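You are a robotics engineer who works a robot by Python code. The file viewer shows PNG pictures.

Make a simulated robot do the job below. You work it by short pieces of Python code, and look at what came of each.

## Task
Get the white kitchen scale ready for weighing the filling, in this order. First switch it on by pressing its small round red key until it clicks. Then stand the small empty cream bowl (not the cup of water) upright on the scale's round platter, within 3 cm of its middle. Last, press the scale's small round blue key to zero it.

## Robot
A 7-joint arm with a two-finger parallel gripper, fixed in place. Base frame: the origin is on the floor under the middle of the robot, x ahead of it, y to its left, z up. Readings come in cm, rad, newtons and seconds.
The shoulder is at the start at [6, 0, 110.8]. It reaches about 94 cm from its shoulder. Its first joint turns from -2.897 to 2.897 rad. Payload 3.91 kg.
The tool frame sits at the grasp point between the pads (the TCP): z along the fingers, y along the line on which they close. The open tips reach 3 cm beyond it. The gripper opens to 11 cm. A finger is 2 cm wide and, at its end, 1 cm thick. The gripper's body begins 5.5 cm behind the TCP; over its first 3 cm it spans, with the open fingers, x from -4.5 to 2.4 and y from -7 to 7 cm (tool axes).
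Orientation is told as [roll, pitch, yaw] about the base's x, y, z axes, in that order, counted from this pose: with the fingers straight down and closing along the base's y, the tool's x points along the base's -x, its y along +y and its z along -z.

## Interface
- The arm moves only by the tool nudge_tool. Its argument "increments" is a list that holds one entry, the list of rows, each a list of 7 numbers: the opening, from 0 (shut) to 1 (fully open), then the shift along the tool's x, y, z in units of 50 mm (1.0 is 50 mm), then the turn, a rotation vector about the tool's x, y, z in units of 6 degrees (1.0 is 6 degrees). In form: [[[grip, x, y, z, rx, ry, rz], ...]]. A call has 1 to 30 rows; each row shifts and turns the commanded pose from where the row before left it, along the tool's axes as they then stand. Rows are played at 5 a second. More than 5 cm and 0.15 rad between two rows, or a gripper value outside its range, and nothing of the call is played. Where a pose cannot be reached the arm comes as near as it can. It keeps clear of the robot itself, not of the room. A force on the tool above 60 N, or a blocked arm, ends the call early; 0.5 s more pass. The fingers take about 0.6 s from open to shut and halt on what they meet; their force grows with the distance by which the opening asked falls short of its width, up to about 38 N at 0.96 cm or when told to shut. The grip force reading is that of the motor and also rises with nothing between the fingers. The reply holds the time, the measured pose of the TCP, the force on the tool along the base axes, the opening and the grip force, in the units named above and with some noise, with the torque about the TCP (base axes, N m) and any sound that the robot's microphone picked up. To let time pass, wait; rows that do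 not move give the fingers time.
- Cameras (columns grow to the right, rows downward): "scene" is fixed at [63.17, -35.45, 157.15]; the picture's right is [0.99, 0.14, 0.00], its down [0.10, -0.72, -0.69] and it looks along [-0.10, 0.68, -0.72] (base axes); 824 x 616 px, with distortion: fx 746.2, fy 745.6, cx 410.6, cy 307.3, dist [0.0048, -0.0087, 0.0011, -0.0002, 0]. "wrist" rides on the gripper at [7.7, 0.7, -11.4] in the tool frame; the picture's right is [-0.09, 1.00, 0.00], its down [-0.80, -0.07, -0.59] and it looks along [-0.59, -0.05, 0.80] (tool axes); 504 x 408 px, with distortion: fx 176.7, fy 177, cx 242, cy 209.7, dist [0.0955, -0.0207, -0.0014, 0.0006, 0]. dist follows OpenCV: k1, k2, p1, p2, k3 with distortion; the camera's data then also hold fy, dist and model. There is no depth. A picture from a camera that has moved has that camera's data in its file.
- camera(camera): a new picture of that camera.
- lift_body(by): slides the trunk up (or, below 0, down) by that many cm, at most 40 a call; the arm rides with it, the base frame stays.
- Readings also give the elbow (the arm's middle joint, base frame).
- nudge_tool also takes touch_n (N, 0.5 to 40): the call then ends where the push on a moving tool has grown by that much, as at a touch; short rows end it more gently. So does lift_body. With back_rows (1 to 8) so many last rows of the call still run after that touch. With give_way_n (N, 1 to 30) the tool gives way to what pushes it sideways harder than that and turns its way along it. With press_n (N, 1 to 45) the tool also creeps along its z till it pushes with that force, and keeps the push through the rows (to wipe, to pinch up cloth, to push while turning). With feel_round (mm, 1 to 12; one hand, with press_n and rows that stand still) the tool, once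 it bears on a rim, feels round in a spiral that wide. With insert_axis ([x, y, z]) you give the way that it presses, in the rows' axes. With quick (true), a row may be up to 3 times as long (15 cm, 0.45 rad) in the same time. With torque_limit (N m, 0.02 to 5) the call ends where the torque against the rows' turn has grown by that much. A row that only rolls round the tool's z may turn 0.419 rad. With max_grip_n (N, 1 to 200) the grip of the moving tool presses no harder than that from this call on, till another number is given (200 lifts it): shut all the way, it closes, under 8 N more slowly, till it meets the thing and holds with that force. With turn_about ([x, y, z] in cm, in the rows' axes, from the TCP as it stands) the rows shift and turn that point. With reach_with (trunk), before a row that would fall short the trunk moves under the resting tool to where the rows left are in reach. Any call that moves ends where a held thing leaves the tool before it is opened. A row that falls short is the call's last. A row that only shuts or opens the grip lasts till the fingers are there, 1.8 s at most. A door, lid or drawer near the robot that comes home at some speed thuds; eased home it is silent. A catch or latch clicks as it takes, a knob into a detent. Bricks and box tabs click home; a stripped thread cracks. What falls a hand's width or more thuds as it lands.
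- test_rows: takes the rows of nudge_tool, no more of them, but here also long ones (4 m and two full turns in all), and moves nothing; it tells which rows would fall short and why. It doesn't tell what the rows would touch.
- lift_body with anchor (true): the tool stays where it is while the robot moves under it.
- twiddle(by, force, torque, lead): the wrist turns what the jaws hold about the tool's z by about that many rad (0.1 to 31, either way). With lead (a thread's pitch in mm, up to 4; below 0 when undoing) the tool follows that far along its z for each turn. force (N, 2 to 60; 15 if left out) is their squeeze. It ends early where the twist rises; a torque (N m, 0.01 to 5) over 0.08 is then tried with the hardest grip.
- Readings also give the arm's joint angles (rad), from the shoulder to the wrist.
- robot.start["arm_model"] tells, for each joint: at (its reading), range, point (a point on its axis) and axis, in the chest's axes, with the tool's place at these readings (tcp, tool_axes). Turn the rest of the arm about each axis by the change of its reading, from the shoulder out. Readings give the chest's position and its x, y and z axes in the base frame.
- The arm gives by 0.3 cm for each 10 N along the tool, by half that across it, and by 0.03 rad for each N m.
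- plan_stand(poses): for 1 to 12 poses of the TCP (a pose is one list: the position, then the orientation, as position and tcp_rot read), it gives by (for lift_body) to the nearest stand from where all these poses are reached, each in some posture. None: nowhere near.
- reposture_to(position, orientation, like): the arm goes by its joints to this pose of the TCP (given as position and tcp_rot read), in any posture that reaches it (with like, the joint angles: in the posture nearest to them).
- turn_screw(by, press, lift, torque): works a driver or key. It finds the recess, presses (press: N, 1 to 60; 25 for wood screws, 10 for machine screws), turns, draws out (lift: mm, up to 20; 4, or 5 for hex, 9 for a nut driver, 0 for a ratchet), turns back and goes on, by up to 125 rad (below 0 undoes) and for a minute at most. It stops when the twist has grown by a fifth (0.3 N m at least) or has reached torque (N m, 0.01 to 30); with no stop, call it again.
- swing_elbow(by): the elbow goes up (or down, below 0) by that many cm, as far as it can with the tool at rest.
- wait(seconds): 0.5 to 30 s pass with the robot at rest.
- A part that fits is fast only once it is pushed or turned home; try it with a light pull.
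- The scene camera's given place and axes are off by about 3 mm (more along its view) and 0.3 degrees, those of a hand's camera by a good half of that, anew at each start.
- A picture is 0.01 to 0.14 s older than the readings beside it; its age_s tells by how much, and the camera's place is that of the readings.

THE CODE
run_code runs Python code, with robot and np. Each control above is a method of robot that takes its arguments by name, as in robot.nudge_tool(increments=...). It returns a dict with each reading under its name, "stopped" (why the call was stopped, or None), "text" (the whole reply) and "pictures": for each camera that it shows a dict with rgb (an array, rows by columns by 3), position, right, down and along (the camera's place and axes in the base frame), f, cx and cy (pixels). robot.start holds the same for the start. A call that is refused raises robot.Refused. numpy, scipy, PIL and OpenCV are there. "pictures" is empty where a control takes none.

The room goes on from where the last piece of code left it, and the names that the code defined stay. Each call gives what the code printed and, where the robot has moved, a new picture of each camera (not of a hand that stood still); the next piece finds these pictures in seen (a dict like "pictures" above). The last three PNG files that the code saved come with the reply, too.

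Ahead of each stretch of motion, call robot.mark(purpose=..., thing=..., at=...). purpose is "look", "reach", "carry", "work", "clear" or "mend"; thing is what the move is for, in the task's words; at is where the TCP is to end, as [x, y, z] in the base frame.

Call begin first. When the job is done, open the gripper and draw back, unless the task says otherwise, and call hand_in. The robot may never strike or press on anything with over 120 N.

Request:
begin()

```text
The code runs in /workdir/runs/start0.
time_s: 0.0
position: [36.26, 42.88, 108.02]
tcp_rot: [0.0, -0.001, -0.001]
force: [0.8, 0.5, 1.0]
torque: [0.0, 0.03, 0.0]
opening: 10.98
finger_force: 0.0
joint angles: [-0.901, 0.466, 0.077, 1.641, -0.04, 1.037, 0.99]
elbow: [18.47, 16.41, 142.71]
trunk travel left (down, up): [-55.3, 5.7]
chest position: [-0.06, -0.02, 110.85]
chest axes: [[1.0, -0.0002, 0.0], [0.0002, 1.0, -0.0002], [0.0, 0.0002, 1.0]]
at 0 s; pictures: scene, wrist
```

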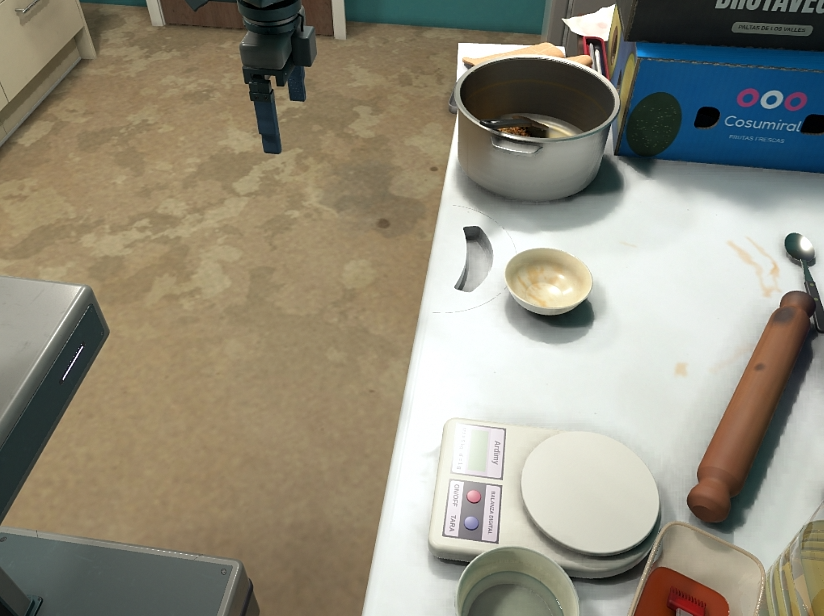

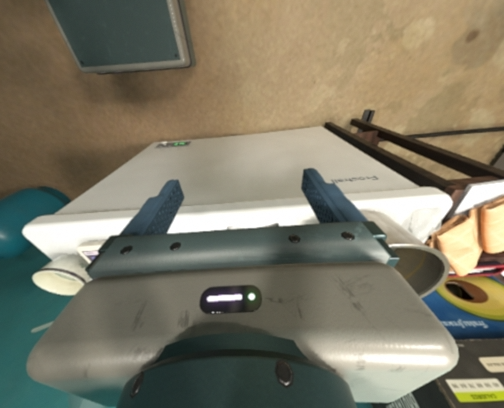

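```python
from PIL import Image
import cv2, json
S=robot.start
print({k:(v if k not in('pictures',) else None) for k,v in S.items()})
for n,p in S['pictures'].items():
    print(n,{k:v for k,v in p.items() if k!='rgb'})
def crop(p,box,s,name):
    im=Image.fromarray(np.asarray(p['rgb']).astype(np.uint8)).crop(box)
    im=im.resize((im.width*s,im.height*s),Image.BICUBIC); im.save(name)
sc=S['pictures']['scene']
crop(sc,(400,400,700,616),4,'a.png')
crop(sc,(420,180,640,360),5,'b.png')
crop(S['pictures']['wrist'],(0,0,504,408),2,'c.png')
```

```text
{'stopped': None, 'text': 'time_s: 0.0\nposition: [36.26, 42.88, 108.02]\ntcp_rot: [0.0, -0.001, -0.001]\nforce: [0.8, 0.5, 1.0]\ntorque: [0.0, 0.03, 0.0]\nopening: 10.98\nfinger_force: 0.0\njoint angles: [-0.901, 0.466, 0.077, 1.641, -0.04, 1.037, 0.99]\nelbow: [18.47, 16.41, 142.71]\ntrunk travel left (down, up): [-55.3, 5.7]\nchest position: [-0.06, -0.02, 110.85]\nchest axes: [[1.0, -0.0002, 0.0], [0.0002, 1.0, -0.0002], [0.0, 0.0002, 1.0]]', 'time_s': 0.0, 'position': [36.26, 42.88, 108.02], 'tcp_rot': [0.0, -0.001, -0.001], 'force': [0.8, 0.5, 1.0], 'torque': [0.0, 0.03, 0.0], 'opening': 10.98, 'finger_force': 0.0, 'joint angles': [-0.901, 0.466, 0.077, 1.641, -0.04, 1.037, 0.99], 'elbow': [18.47, 16.41, 142.71], 'trunk travel left (down, up)': [-55.3, 5.7], 'chest position': [-0.06, -0.02, 110.85], 'chest axes': [[1.0, -0.0002, 0.0], [0.0002, 1.0, -0.0002], [0.0, 0.0002, 1.0]], 'pictures': None, 'arm_model': {'at': [-0.90024, 0.46548, 0.07645, 1.64026, -0.04014, 1.03673, 0.98978], 'range': [[-2.86234, 2.86234], [-1.46608, 2.05949], [-2.56563, 2.56563], [0.03491, 2.56563], [-2.86234, 2.86234], [-2.00713, 2.00713], [-3.00197, 3.00197]], 'point': [[6.0, -0.02, -15.99], [6.0, -0.03, 0.01], [9.18, 3.98, 10.19], [18.46, 16.15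, 32.27], [24.94, 25.73, 29.83], [36.21, 42.85, 17.73], [36.21, 42.85, 10.73]], 'axis': [[0.0, 0.0002, -1.0], [-0.7835, 0.6214, 0.0001], [0.2789, 0.3515, 0.8937], [-0.8236, 0.5661, 0.0344], [0.4733, 0.7194, -0.5084], [-0.8355, 0.5495, -0.0002], [0.0006, 0.0005, -1.0]], 'slides': [False, False, False, False, False, False, False], 'tcp': [36.22, 42.86, -2.77], 'tool_axes': [[-1.0, 0.0008, -0.0006], [0.0008, 1.0, 0.0005], [0.0006, 0.0005, -1.0]]}}
scene {'position': array([ 63.17, -35.45, 157.15]), 'right': array([0.9895, 0.1443, 0.    ]), 'down': array([ 0.1044, -0.7155, -0.6907]), 'along': array([-0.0997,  0.6835, -0.7231]), 'f': 746.2, 'cx': 410.6, 'cy': 307.3, 'fy': 745.6, 'dist': array([ 0.0048, -0.0087,  0.0011, -0.0002,  0.    ]), 'model': 'radial', 'age_s': 0.092}
wrist {'position': array([ 28.59,  43.57, 119.34]), 'right': array([0.089 , 0.996 , 0.0015]), 'down': array([ 0.8004, -0.0725,  0.595 ]), 'along': array([ 0.5928, -0.0517, -0.8037]), 'f': 176.7, 'cx': 242.0, 'cy': 209.7, 'fy': 177.0, 'dist': array([ 0.0955, -0.0207, -0.0014,  0.0006,  0.    ]), 'model': 'radial', 'age_s': 0.108}
at 0 s; pictures: a.png, b.png, c.png
```

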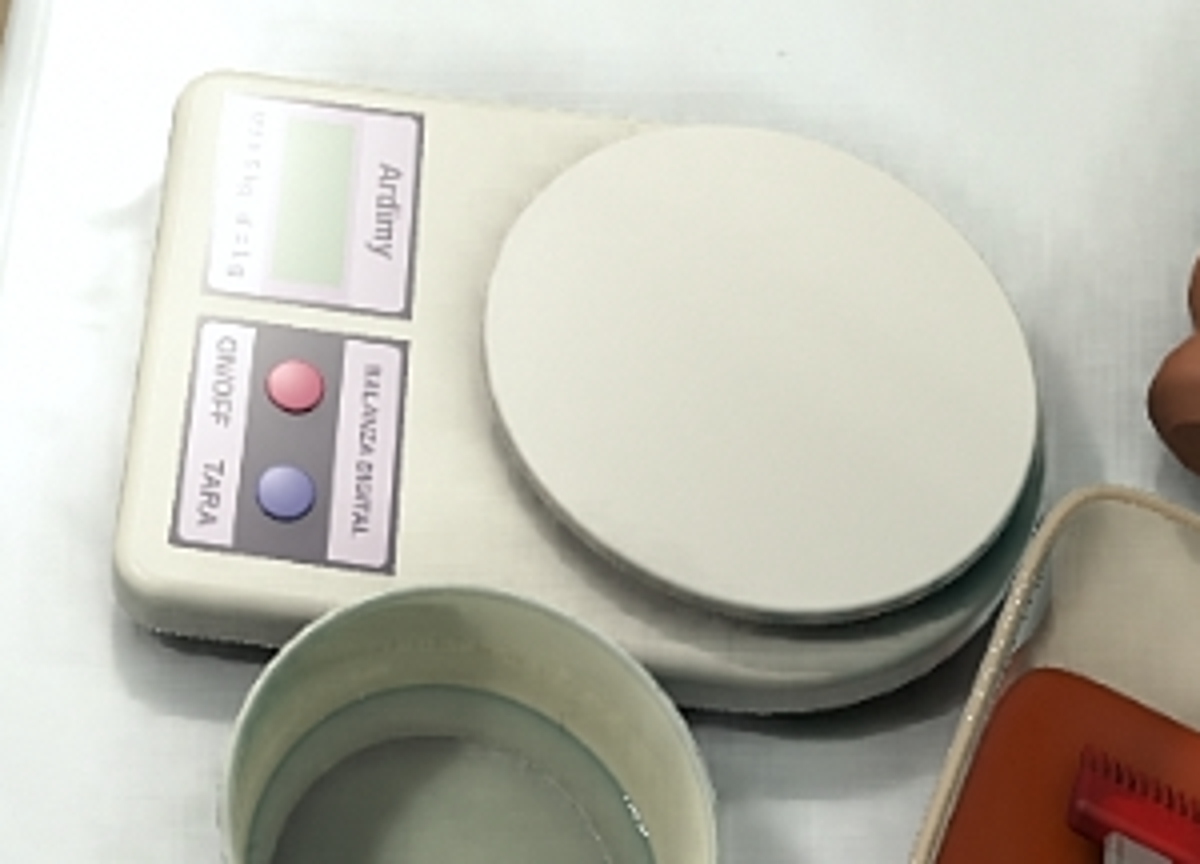

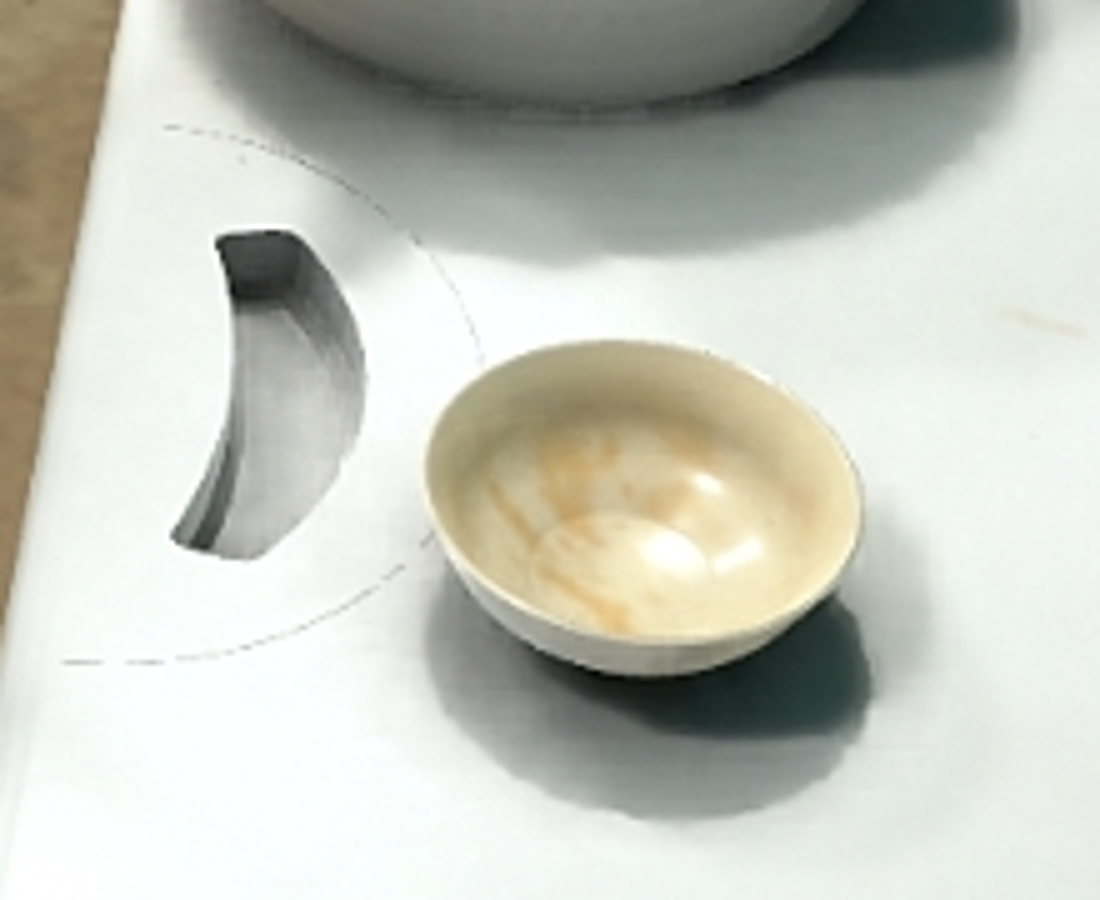

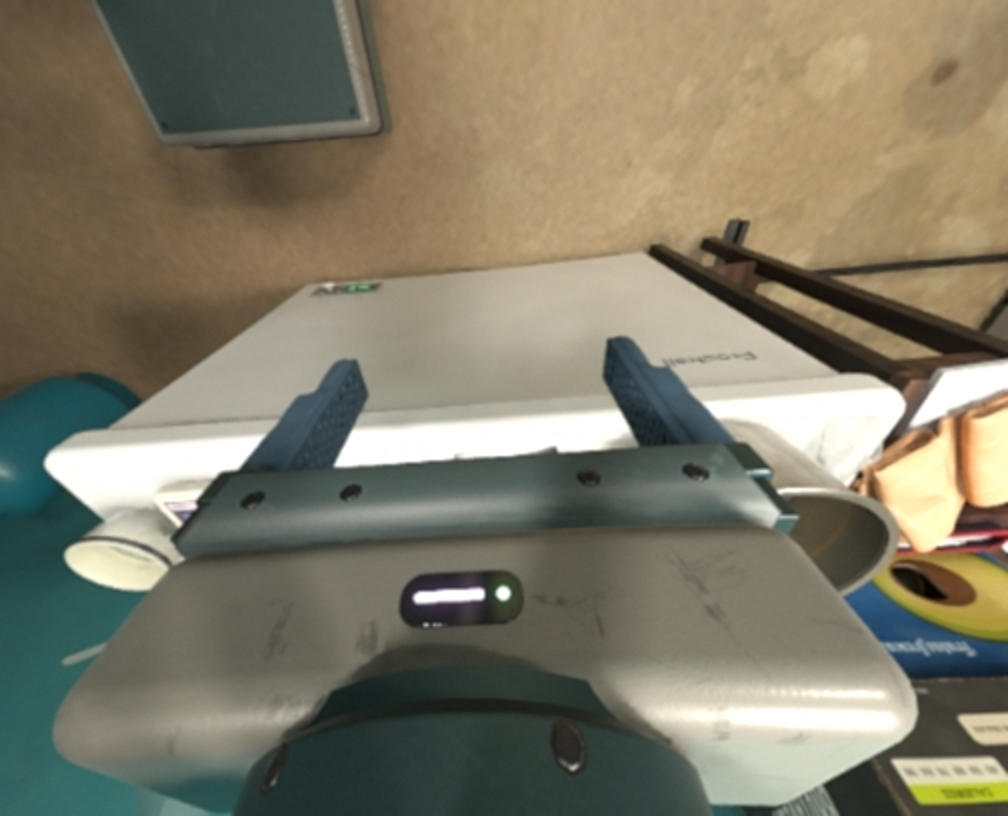

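```python
from scipy.spatial.transform import Rotation as Rot
from scipy.optimize import least_squares
def K(p): return np.array([[p['f'],0,p['cx']],[0,p.get('fy',p['f']),p['cy']],[0,0,1.]])
def RC(p): return np.array([p['right'],p['down'],p['along']],float).T
def ray(p,u,v):
    n=cv2.undistortPointsIter(np.array([[[u,v]]],float),K(p),np.array(p['dist'],float),None,None,(cv2.TERM_CRITERIA_COUNT|cv2.TERM_CRITERIA_EPS,100,1e-9))[0,0]
    d=RC(p)@np.array([n[0],n[1],1.]); return np.array(p['position'],float),d/np.linalg.norm(d)
def onz(p,u,v,z):
    o,d=ray(p,u,v); return o+d*(z-o[2])/d[2]
def proj(p,X):
    X=np.atleast_2d(np.array(X,float)); c=(X-np.array(p['position']))@RC(p)
    return cv2.projectPoints(c,np.zeros(3),np.zeros(3),K(p),np.array(p['dist'],float))[0][:,0]
def tri(*obs):
    A=np.zeros((3,3));b=np.zeros(3);rs=[]
    for p,u,v in obs:
        o,d=ray(p,u,v);M=np.eye(3)-np.outer(d,d);A+=M;b+=M@o;rs.append((o,d))
    X=np.linalg.solve(A,b)
    return X.round(2),[round(float(np.linalg.norm(np.cross(X-o,d))),2) for o,d in rs]
w0=S['pictures']['wrist']
crop(w0,(10,190,130,310),8,'a.png')
crop(w0,(200,190,320,260),8,'b.png')
crop(w0,(360,170,500,310),7,'c.png')
print(tri((sc,463.5,228),(w0,278,224)))
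print(tri((sc,454.5,288),(w0,228,228)))
print(tri((sc,459,44),(w0,450,203)))
print(tri((sc,430,545),(w0,78,247)))
for z in (82,85,88,91,94):
    print(z,onz(sc,473.7,496.3,z).round(1),onz(sc,471.5,523,z).round(1),onz(sc,548.5,278,z).round(1),onz(sc,363,615,z).round(1),onz(sc,458,44,z).round(1))
```

```text
(array([58.78, 49.94, 85.31]), [0.2, 0.2])
(array([58.85, 37.14, 85.39]), [0.27, 0.27])
(array([52.83, 80.98, 94.09]), [3.87, 3.87])
(array([60.35, -0.99, 86.75]), [0.26, 0.26])
82 [64.   7.6 82. ] [64.1  4.3 82. ] [71.7 44.3 82. ] [54.2 -7.1 82. ] [ 51.6 112.9  82. ]
85 [64.   5.9 85. ] [64.   2.8 85. ] [71.4 41.1 85. ] [54.6 -8.3 85. ] [ 52.1 107.   85. ]
88 [64.   4.2 88. ] [64.   1.2 88. ] [71.  37.9 88. ] [55.  -9.4 88. ] [ 52.5 101.   88. ]
91 [63.9  2.5 91. ] [64.  -0.4 91. ] [70.7 34.7 91. ] [ 55.3 -10.5  91. ] [53.  95.1 91. ]
94 [63.9  0.7 94. ] [63.9 -2.  94. ] [70.3 31.5 94. ] [ 55.7 -11.7  94. ] [53.5 89.2 94. ]
at 0 s; pictures: a.png, b.png, c.png
```

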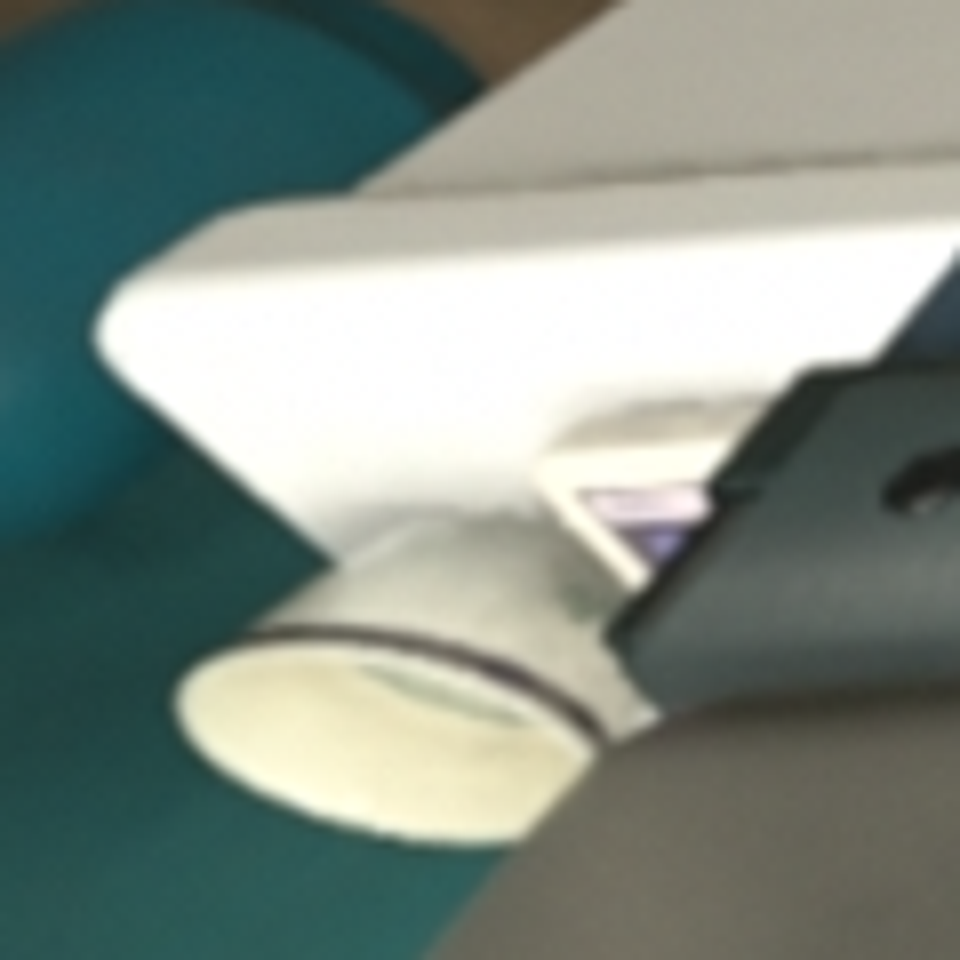

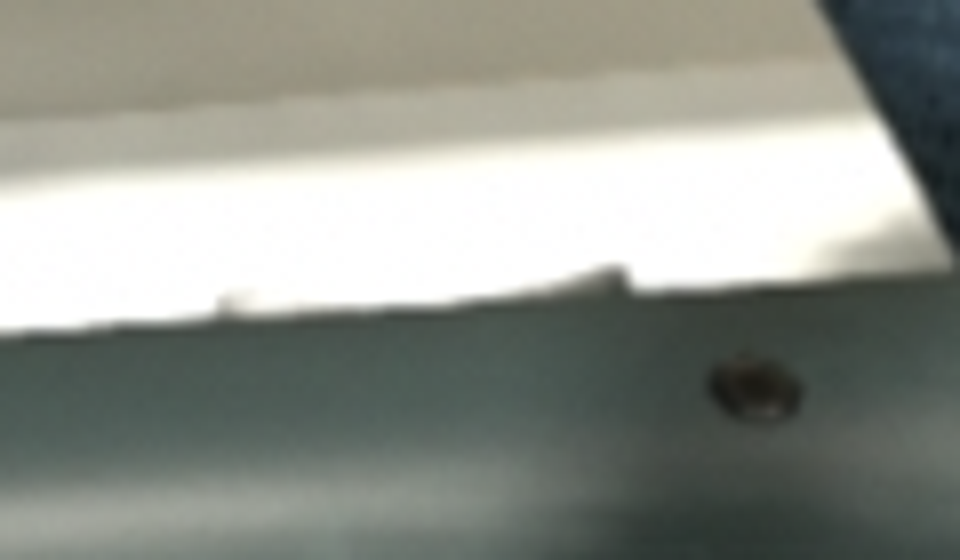

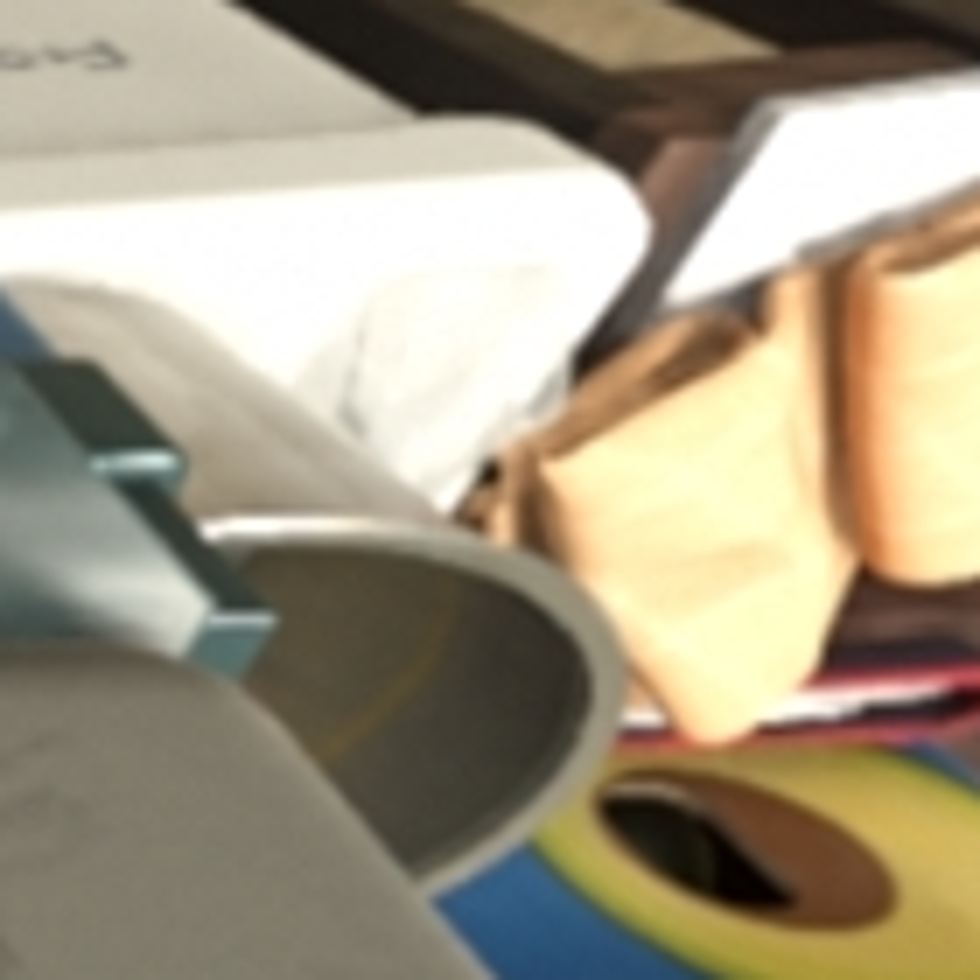

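```python
def cp(box,s,pts): return [(box[0]+(x+.5)/s-.5,box[1]+(y+.5)/s-.5) for x,y in pts]
a=cp((400,400),4,[(169,545),(286,492),(295,385)]); b=cp((10,190),8,[(575,488),(662,545)])
print('label corner',tri((sc,*a[0]),(w0,*b[0])),'blue',tri((sc,*a[1]),(w0,*b[1])))
def fitcircle(obs,x0,z=None):
    def res(q):
        zz=q[3] if z is None else z
        r=[]
        for p,pts in obs:
            t=np.linspace(0,2*np.pi,1440)
            uv=proj(p,np.c_[q[0]+q[2]*np.cos(t),q[1]+q[2]*np.sin(t),np.full_like(t,zz)])
            for u in pts:
                d=np.linalg.norm(uv-u,axis=1);i=min(d.argmin(),len(t)-2)
                e=uv[i+1]-uv[i];e/=np.linalg.norm(e);w=np.array(u)-uv[i]
                r.append(e[0]*w[1]-e[1]*w[0])
        return np.array(r)
    s=least_squares(res,x0,diff_step=1e-4); return s.x.round(2),np.sqrt(np.mean(s.fun**2)).round(2)
cup_s=cp((400,400),4,[(222,800),(250,700),(320,622),(450,585),(570,615),(660,690),(712,800)])
cup_w=cp((10,190),8,[(176,705),(230,650),(330,640),(450,668),(560,725),(230,775),(340,828),(450,843)])
print('cup',fitcircle([(sc,cup_s),(w0,cup_w)],[68,-8,5,95]))
bowl_s=cp((420,180),5,[(423,475),(450,400),(520,356),(620,339),(720,356),(810,415),(862,510),(830,580),(750,630),(660,643),(560,622),(470,565)])
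for z in (89,90,91,92): print('bowl',z,fitcircle([(sc,bowl_s)],[71,36,6],z))
plat_s=cp((400,400),4,[(485,320),(520,215),(610,148),(720,125),(850,155),(970,255),(1036,410),(1000,525),(910,593),(810,611),(680,580),(550,480)])
for z in (88,89,90): print('plat',z,fitcircle([(sc,plat_s)],[76,6,7],z))
```

```text
label corner (array([61.3 , -0.21, 87.29]), [0.12, 0.12]) blue (array([63.95,  1.34, 87.71]), [0.03, 0.03])
cup (array([68.66, -7.64,  5.48, 91.04]), np.float64(0.54))
bowl 89 (array([70.8 , 37.13,  5.7 ]), np.float64(0.34))
bowl 90 (array([70.69, 36.06,  5.61]), np.float64(0.34))
bowl 91 (array([70.58, 35.  ,  5.53]), np.float64(0.34))
bowl 92 (array([70.47, 33.93,  5.45]), np.float64(0.34))
plat 88 (array([75.78,  6.89,  7.02]), np.float64(0.83))
plat 89 (array([75.6 ,  6.27,  6.92]), np.float64(0.83))
plat 90 (array([75.42,  5.66,  6.82]), np.float64(0.83))
at 0 s; pictures: none, as the robot has not moved
```

```python
from scipy.spatial.transform import Slerp
R0=np.diag([-1.,1,-1])
def Rof(rpy): return Rot.from_euler('xyz',rpy).as_matrix()@R0
def rpyof(R): return Rot.from_matrix(R@R0.T).as_euler('xyz')
last=S
def pose(r=None):
    r=r or last; return np.array(r['position'],float),Rof(r['tcp_rot'])
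def rows_from(P,Rs,G):
    rows=[]
    for k in range(1,len(P)):
        d=Rs[k-1].T@(P[k]-P[k-1])/5.
        r=Rot.from_matrix(Rs[k-1].T@Rs[k]).as_rotvec()/np.radians(6)
        rows.append([float(np.clip(G[k],0,1)),*map(float,d),*map(float,r)])
    return rows
def bez(C,t):
    C=[np.array(c,float)[None]*np.ones((len(t),1)) for c in C]
    while len(C)>1: C=[(1-t)[:,None]*a+t[:,None]*b for a,b in zip(C,C[1:])]
    return C[0]
def path(ctrl,R1,g0,g1,n,start=None,gspan=(0,1),rspan=(0,1)):
    p0,Ra=start or pose()
    t=np.linspace(0,1,600);B=bez([p0]+list(ctrl),t)
    L=np.r_[0,np.cumsum(np.linalg.norm(np.diff(B,axis=0),axis=1))]
    u=np.linspace(0,1,n+1);s=0.25*u+0.75*(1-np.cos(np.pi*u))/2
    P=np.c_[[np.interp(s*L[-1],L,B[:,i]) for i in range(3)]].T
    sp=lambda a:np.clip((s-a[0])/(a[1]-a[0]),0,1)
    Rs=Slerp([0,1],Rot.from_matrix([Ra,R1]))(sp(rspan)).as_matrix()
    G=g0+(g1-g0)*sp(gspan)
    return rows_from(P,Rs,G),P
def go(rows,**kw):
    global last
    last=robot.nudge_tool(increments=[rows],**kw); print(last['text']); return last
red=onz(sc,*a[2],87.75); print(red)
rows,P=path([[60,9,106],[63.9,4.3,96.5]],Rof([0,0,0]),1,0,16,gspan=(0.1,0.9))
print(P.round(1),np.abs(np.linalg.norm(np.array(rows)[:,1:4],axis=1)).max())
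print(robot.test_rows(increments=[rows])['text'])
print(robot.plan_stand(poses=[[64,4.3,90.5,0,0,0],[70.7,30.5,90.5,0.35,0,0],[75.6,0.7,94.5,0.35,0,0],[73,15,100,0.35,0,0]])['text'])
bot=cp((420,180),5,[(530,570),(555,532),(620,516),(680,534),(708,570)])
for z in (85.7,86,86.3): print('bottom',z,fitcircle([(sc,bot)],[71,36,2.4],z))
crop(sc,(220,10,340,170),6,'a.png')
```

```text
[63.93263632  4.35889935 87.75      ]
[[ 36.3  42.9 108. ]
 [ 36.9  41.9 108. ]
 [ 38.   40.4 107.9]
 [ 39.4  38.4 107.7]
 [ 41.2  35.9 107.5]
 [ 43.3  32.9 107.2]
 [ 45.6  29.6 106.8]
 [ 48.   26.2 106.3]
 [ 50.6  22.6 105.7]
 [ 53.1  19.  104.9]
 [ 55.5  15.6 103.9]
 [ 57.8  12.5 102.8]
 [ 59.8   9.7 101.5]
 [ 61.4   7.5 100.1]
 [ 62.7   5.9  98.7]
 [ 63.5   4.8  97.4]
 [ 63.9   4.3  96.5]] 0.8865050353309187
every row is in reach
by: None
bottom 85.7 (array([70.73, 36.88,  2.43]), np.float64(0.21))
bottom 86 (array([70.7 , 36.58,  2.42]), np.float64(0.21))
bottom 86.3 (array([70.67, 36.28,  2.4 ]), np.float64(0.21))
at 0 s; pictures: scene, wrist, a.png
```

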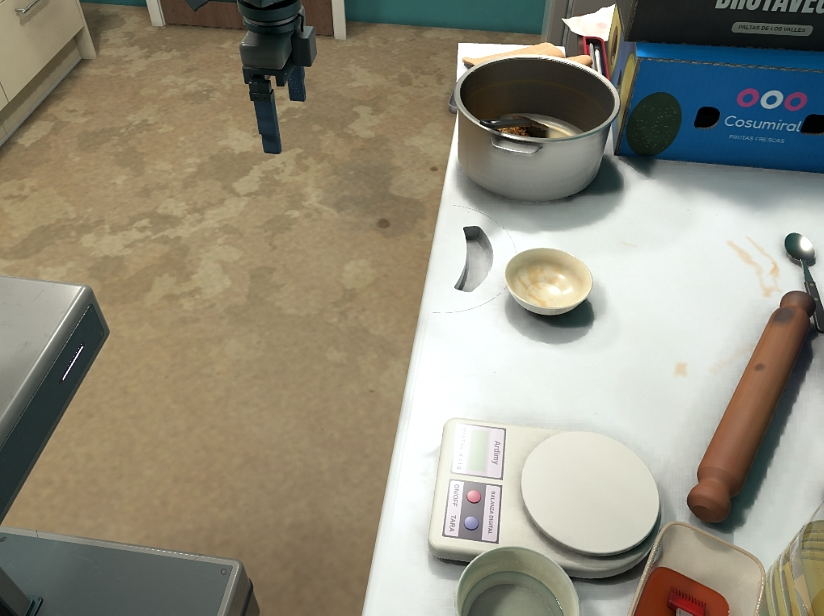

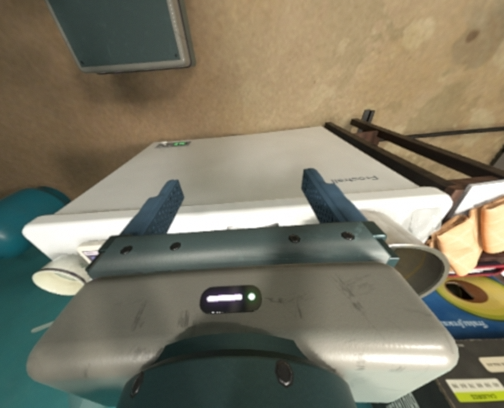

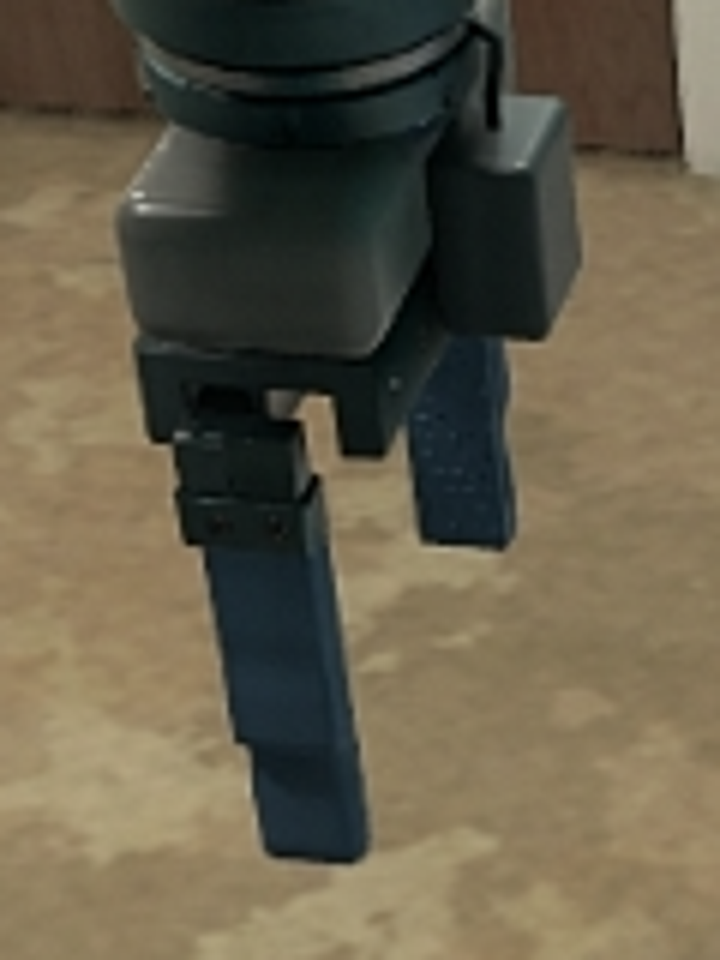

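```python
for q in [[64,4.3,90.5,0,0,0],[70.7,30.5,90.5,0.35,0,0],[75.6,0.7,94.5,0.35,0,0],[73,15,100,0.35,0,0]]:
    print(q,robot.plan_stand(poses=[q])['text'])
def Rg(yaw,tilt,pitch=0): # fingers lean inward along the closing line
    return Rot.from_euler('z',yaw).as_matrix()@Rot.from_euler('x',tilt).as_matrix()@Rot.from_euler('y',pitch).as_matrix()@R0
for yaw in (0,-20,-30,-45,-60,-90):
  for tilt in (20,30):
    y=np.radians(yaw);R=Rg(y,np.radians(tilt));inw=np.array([-np.sin(y),np.cos(y),0])
    out=[]
    for c in ([70.7,36.5,90.3],[75.6,6.3,94.2],[75,10,99]):
        p=np.array(c)-inw*5.8
        out.append(robot.plan_stand(poses=[[*map(float,p),*map(float,rpyof(R))]])['text'])
    print(yaw,tilt,out)
```

```text
[64, 4.3, 90.5, 0, 0, 0] by: 0.0
[70.7, 30.5, 90.5, 0.35, 0, 0] by: 0.0
[75.6, 0.7, 94.5, 0.35, 0, 0] by: None
[73, 15, 100, 0.35, 0, 0] by: 0.0
0 20 ['by: 0.0', 'by: None', 'by: 0.0']
0 30 ['by: 0.0', 'by: None', 'by: 0.0']
-20 20 ['by: 0.0', 'by: 0.0', 'by: 0.0']
-20 30 ['by: 0.0', 'by: 0.0', 'by: 0.0']
-30 20 ['by: 0.0', 'by: 0.0', 'by: 0.0']
-30 30 ['by: 0.0', 'by: 0.0', 'by: 0.0']
-45 20 ['by: 0.0', 'by: 0.0', 'by: 0.0']
-45 30 ['by: 0.0', 'by: 0.0', 'by: 0.0']
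-60 20 ['by: 0.0', 'by: 0.0', 'by: 0.0']
-60 30 ['by: 0.0', 'by: 0.0', 'by: 0.0']
-90 20 ['by: 0.0', 'by: 0.0', 'by: 0.0']
-90 30 ['by: 0.0', 'by: 0.0', 'by: 0.0']
at 0 s; pictures: scene, wrist
```

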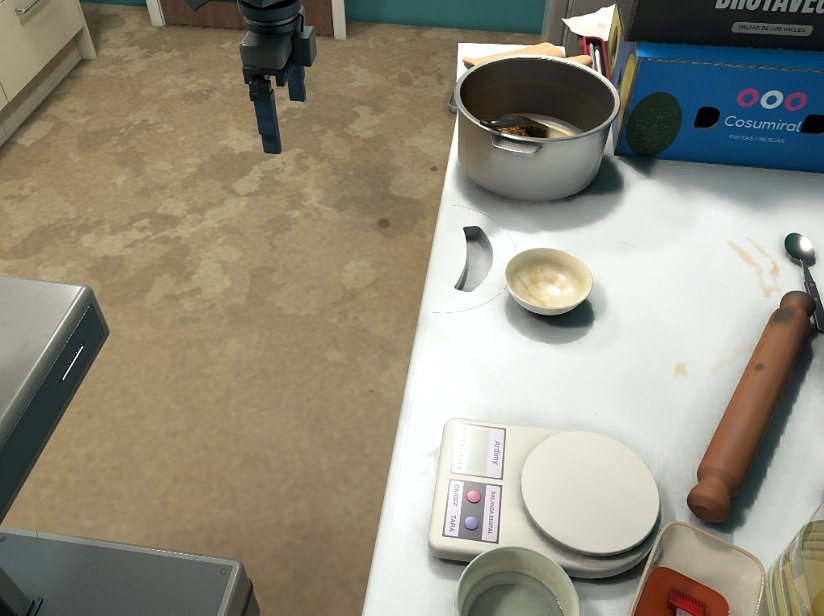

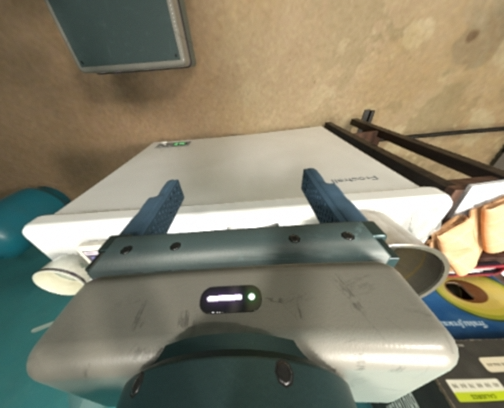

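```python
robot.mark(purpose="reach",thing="the scale's small round red key",at=[63.9,4.3,95.5])
rows,P=path([[60,9,106],[63.9,4.3,95.5]],Rof([0,0,0]),1,0,16,gspan=(0.1,0.9))
r=go(rows)
w1=robot.camera(camera='wrist')['pictures']['wrist']; s1=robot.camera(camera='scene')['pictures']['scene']
crop(w1,(150,110,350,260),6,'a.png'); crop(w1,(0,0,504,408),2,'b.png'); crop(s1,(400,380,600,580),5,'c.png')
```

```text
time_s: 3.8
position: [63.77, 4.22, 95.54]
tcp_rot: [-0.003, -0.002, 0.0]
force: [-0.3, -0.1, -0.5]
torque: [0.01, 0.01, 0.01]
opening: 0.0
finger_force: 25.5
joint angles: [-0.101, 0.757, -0.038, 1.522, 0.031, 0.862, 0.051]
elbow: [34.59, 2.84, 135.89]
joints allow a turn about the tool's z of: [3.665, -3.665]
trunk travel left (down, up): [-55.3, 5.7]
chest position: [-0.07, -0.03, 110.85]
chest axes: [[1.0, 0.0, 0.0001], [0.0, 1.0, -0.0002], [-0.0001, 0.0002, 1.0]]
at 4 s; pictures: scene, wrist, a.png, b.png, c.png
```

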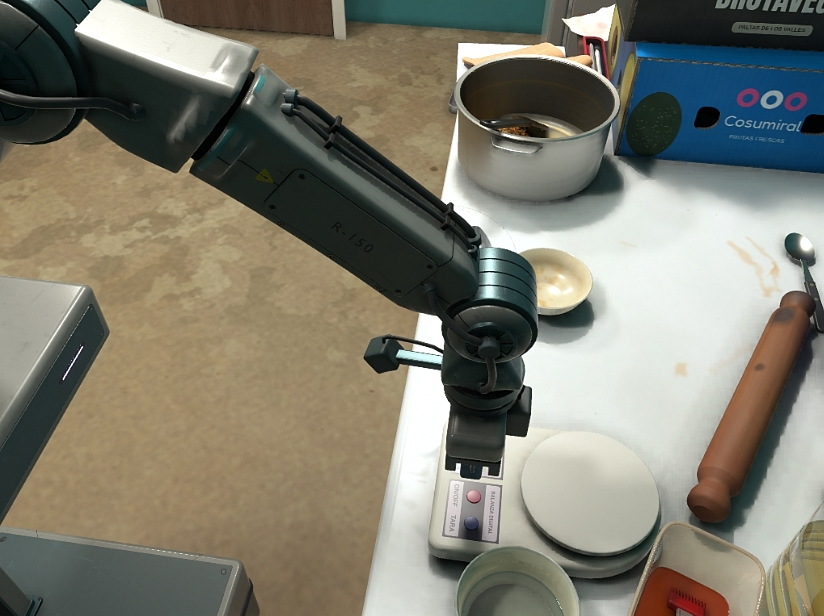

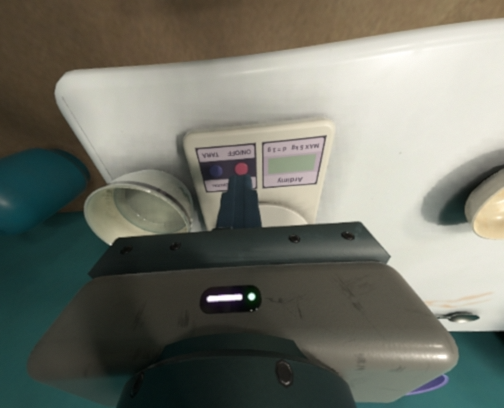

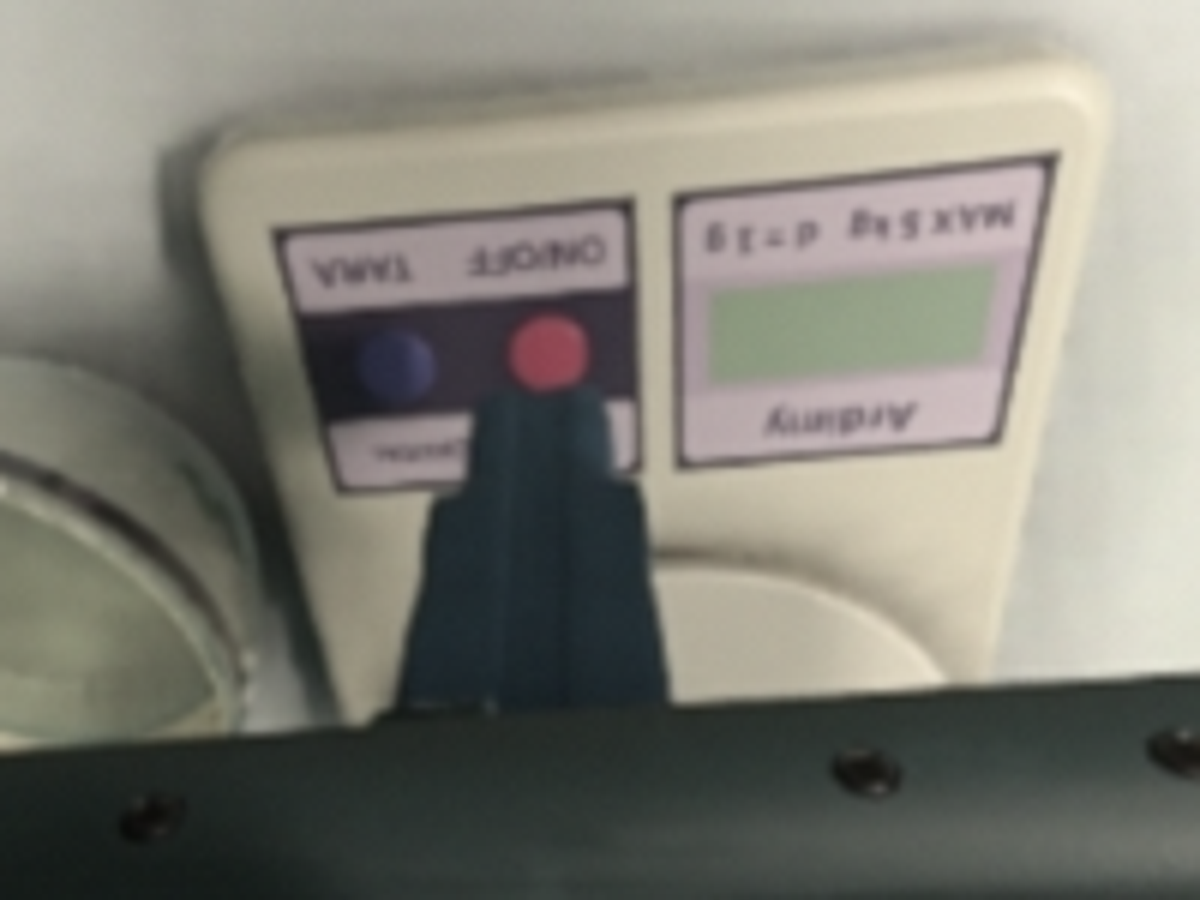

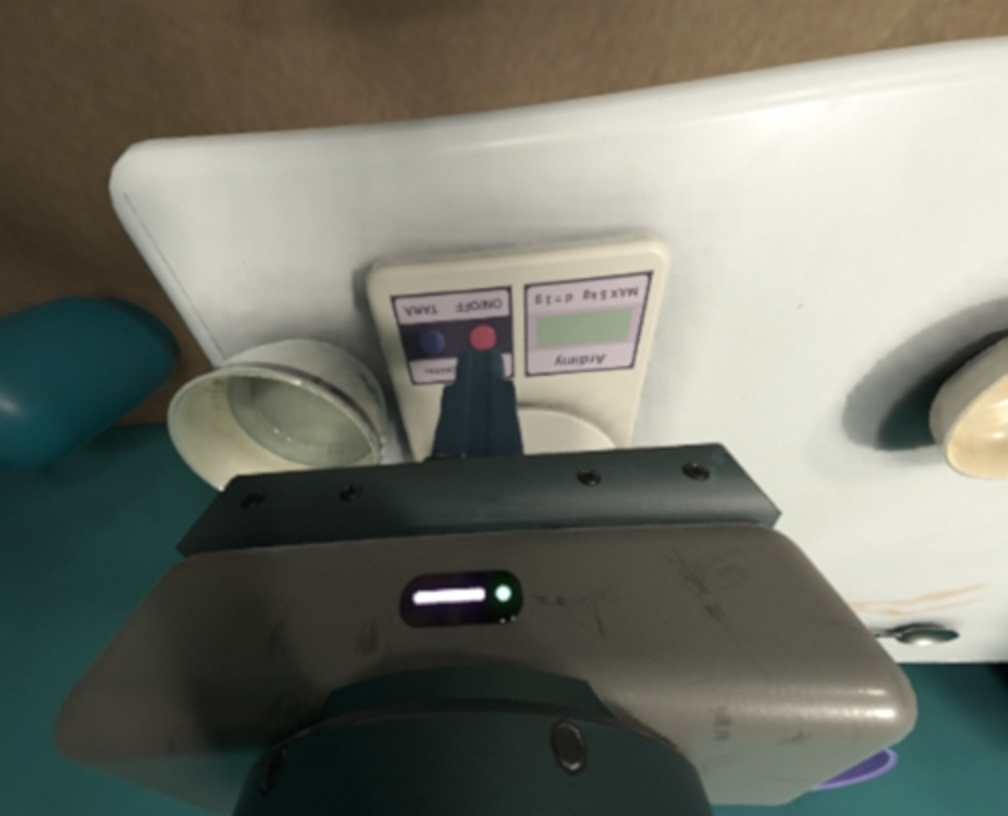

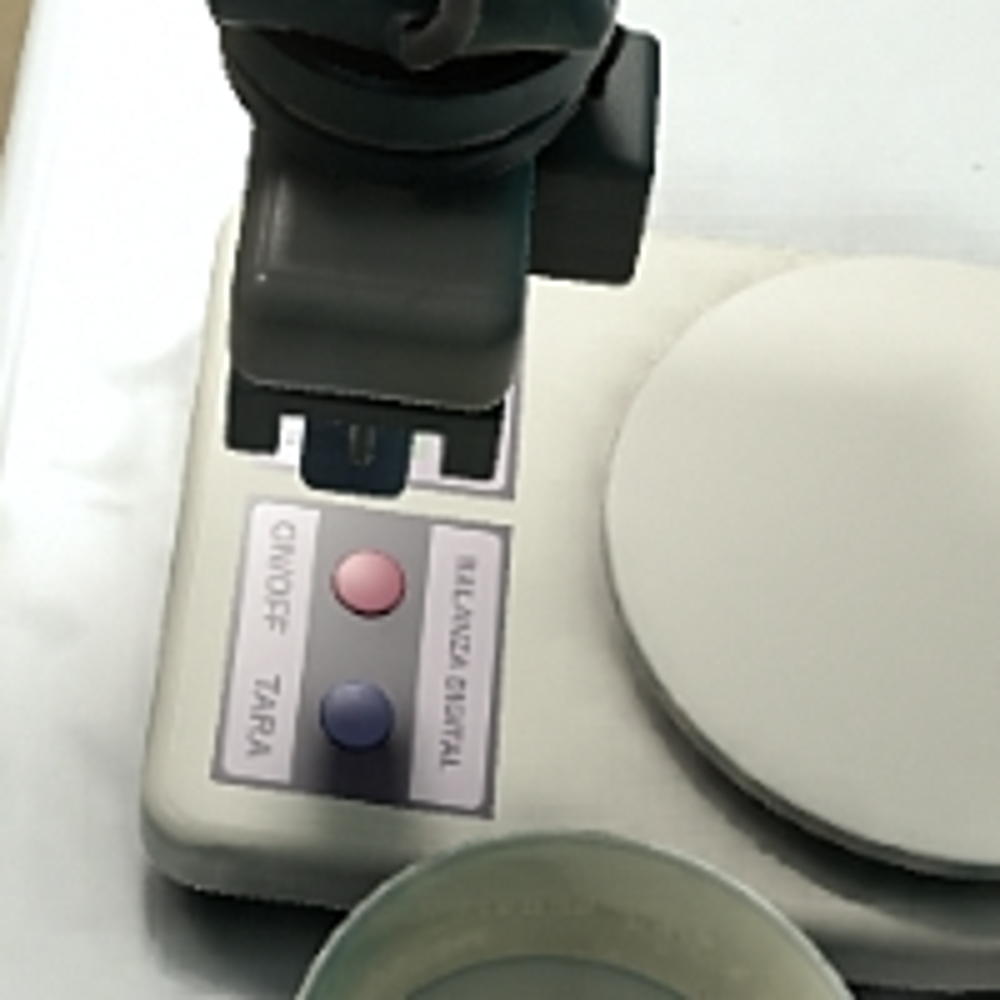

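```python
A=cp((400,400),4,[(295,384),(286,491),(169,545),(395,576),(198,316),(202,294),(412,321),(425,113)])
B=cp((150,110),6,[(549,352),(396,367),(272,230),(338,494),(636,197),(673,193),(677,469),(1001,443)])
for n,x,y in zip(['red','blue','k-fr','k-br','k-fl','d-fr','d-br','d-bl'],A,B): print(n,tri((sc,*x),(w1,*y)))
p,R=pose()
for t in ([1,0,3],[1,-1,3],[1,1,3]): print(t,(proj(w1,p+R@t)[0]-[150,110]+.5)*6)
for t in ([1,-1,3],[-1,-1,3]): print(t,(proj(s1,p+R@t)[0]-[400,380]+.5)*5)
plat_w=cp((150,110),6,[(660,566),(740,568),(820,588),(890,630),(940,678)])
print('plat',fitcircle([(sc,plat_s),(w1,plat_w)],[76,6,7,89]))
crop(w1,(410,150,504,260),9,'a.png')
```

```text
red (array([63.98,  4.03, 88.46]), [0.08, 0.08])
blue (array([64.06,  1.13, 88.33]), [0.12, 0.12])
k-fr (array([61.41, -0.61, 88.13]), [0.2, 0.2])
k-br (array([66.88, -0.61, 88.04]), [0.08, 0.08])
k-fl (array([61.36,  5.71, 88.41]), [0.14, 0.14])
d-fr (array([61.37,  6.33, 88.44]), [0.11, 0.11])
d-br (array([66.81,  6.39, 88.26]), [0.02, 0.02])
d-bl (array([66.7 , 12.61, 88.59]), [0.09, 0.09])
[1, 0, 3] [548.51087139 383.8639353 ]
[1, -1, 3] [480.96422044 389.20915011]
[1, 1, 3] [616.54554879 378.30224086]
[1, -1, 3] [320.19063117 501.9097305 ]
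[-1, -1, 3] [422.17372912 514.87642541]
plat (array([75.55,  6.13,  6.9 , 89.2 ]), np.float64(0.83))
at 4 s; pictures: a.png
```

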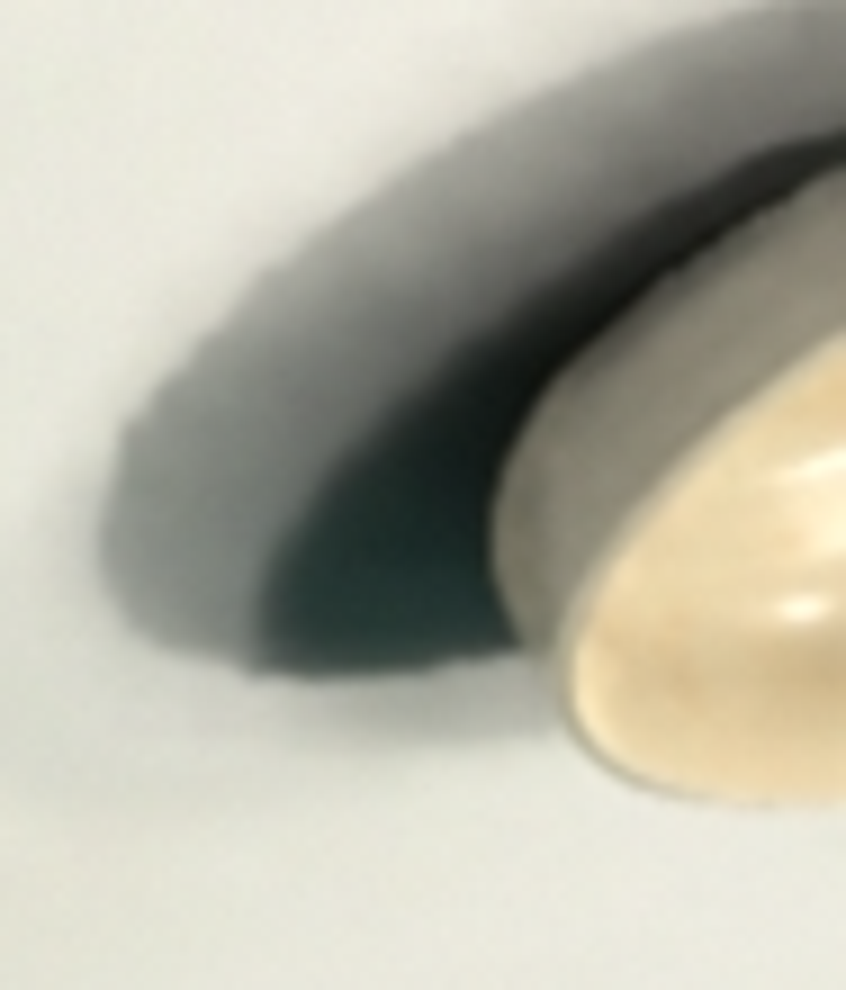

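```python
def press_rows(xy,z_slow,z_end,step=0.125,back=(0.4,0.8,0.8)):
    p,R=pose();Rt=Rof([0,0,last['tcp_rot'][2]])
    n=max(1,int(np.ceil((p[2]-z_slow)/0.5)))
    P=[p+(np.array([*xy,z_slow])-p)*k/n for k in range(n+1)]
    m=int(round((z_slow-z_end)/step))
    P+=[np.array([*xy,z_slow-step*k]) for k in range(1,m+1)]
    for b in back: P.append(P[-1]+[0,0,b])
    return rows_from(P,[R]*len(P),[0]*len(P))
rows=press_rows((64.05,4.15),92.3,90.3);print(len(rows))
robot.mark(purpose="work",thing="the scale's small round red key",at=[64.05,4.15,91.2])
r=go(rows,touch_n=7,back_rows=3)
w2=robot.camera(camera='wrist')['pictures']['wrist']
crop(w2,(150,110,350,260),6,'a.png')
```

```text
26
time_s: 9.8
position: [64.06, 4.21, 92.17]
tcp_rot: [-0.003, -0.002, 0.0]
force: [1.0, 0.1, -0.4]
torque: [0.01, 0.01, -0.02]
opening: 0.0
finger_force: 26.1
joint angles: [-0.098, 0.815, -0.037, 1.518, 0.033, 0.808, 0.047]
elbow: [35.89, 2.77, 134.2]
joints allow a turn about the tool's z of: [3.665, -3.665]
a touch in row 24; it went on from row 25
trunk travel left (down, up): [-55.3, 5.7]
chest position: [-0.06, -0.04, 110.84]
chest axes: [[1.0, 0.0, 0.0], [0.0, 1.0, -0.0001], [0.0, 0.0001, 1.0]]
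heard: click
at 10 s; pictures: scene, wrist, a.png
```

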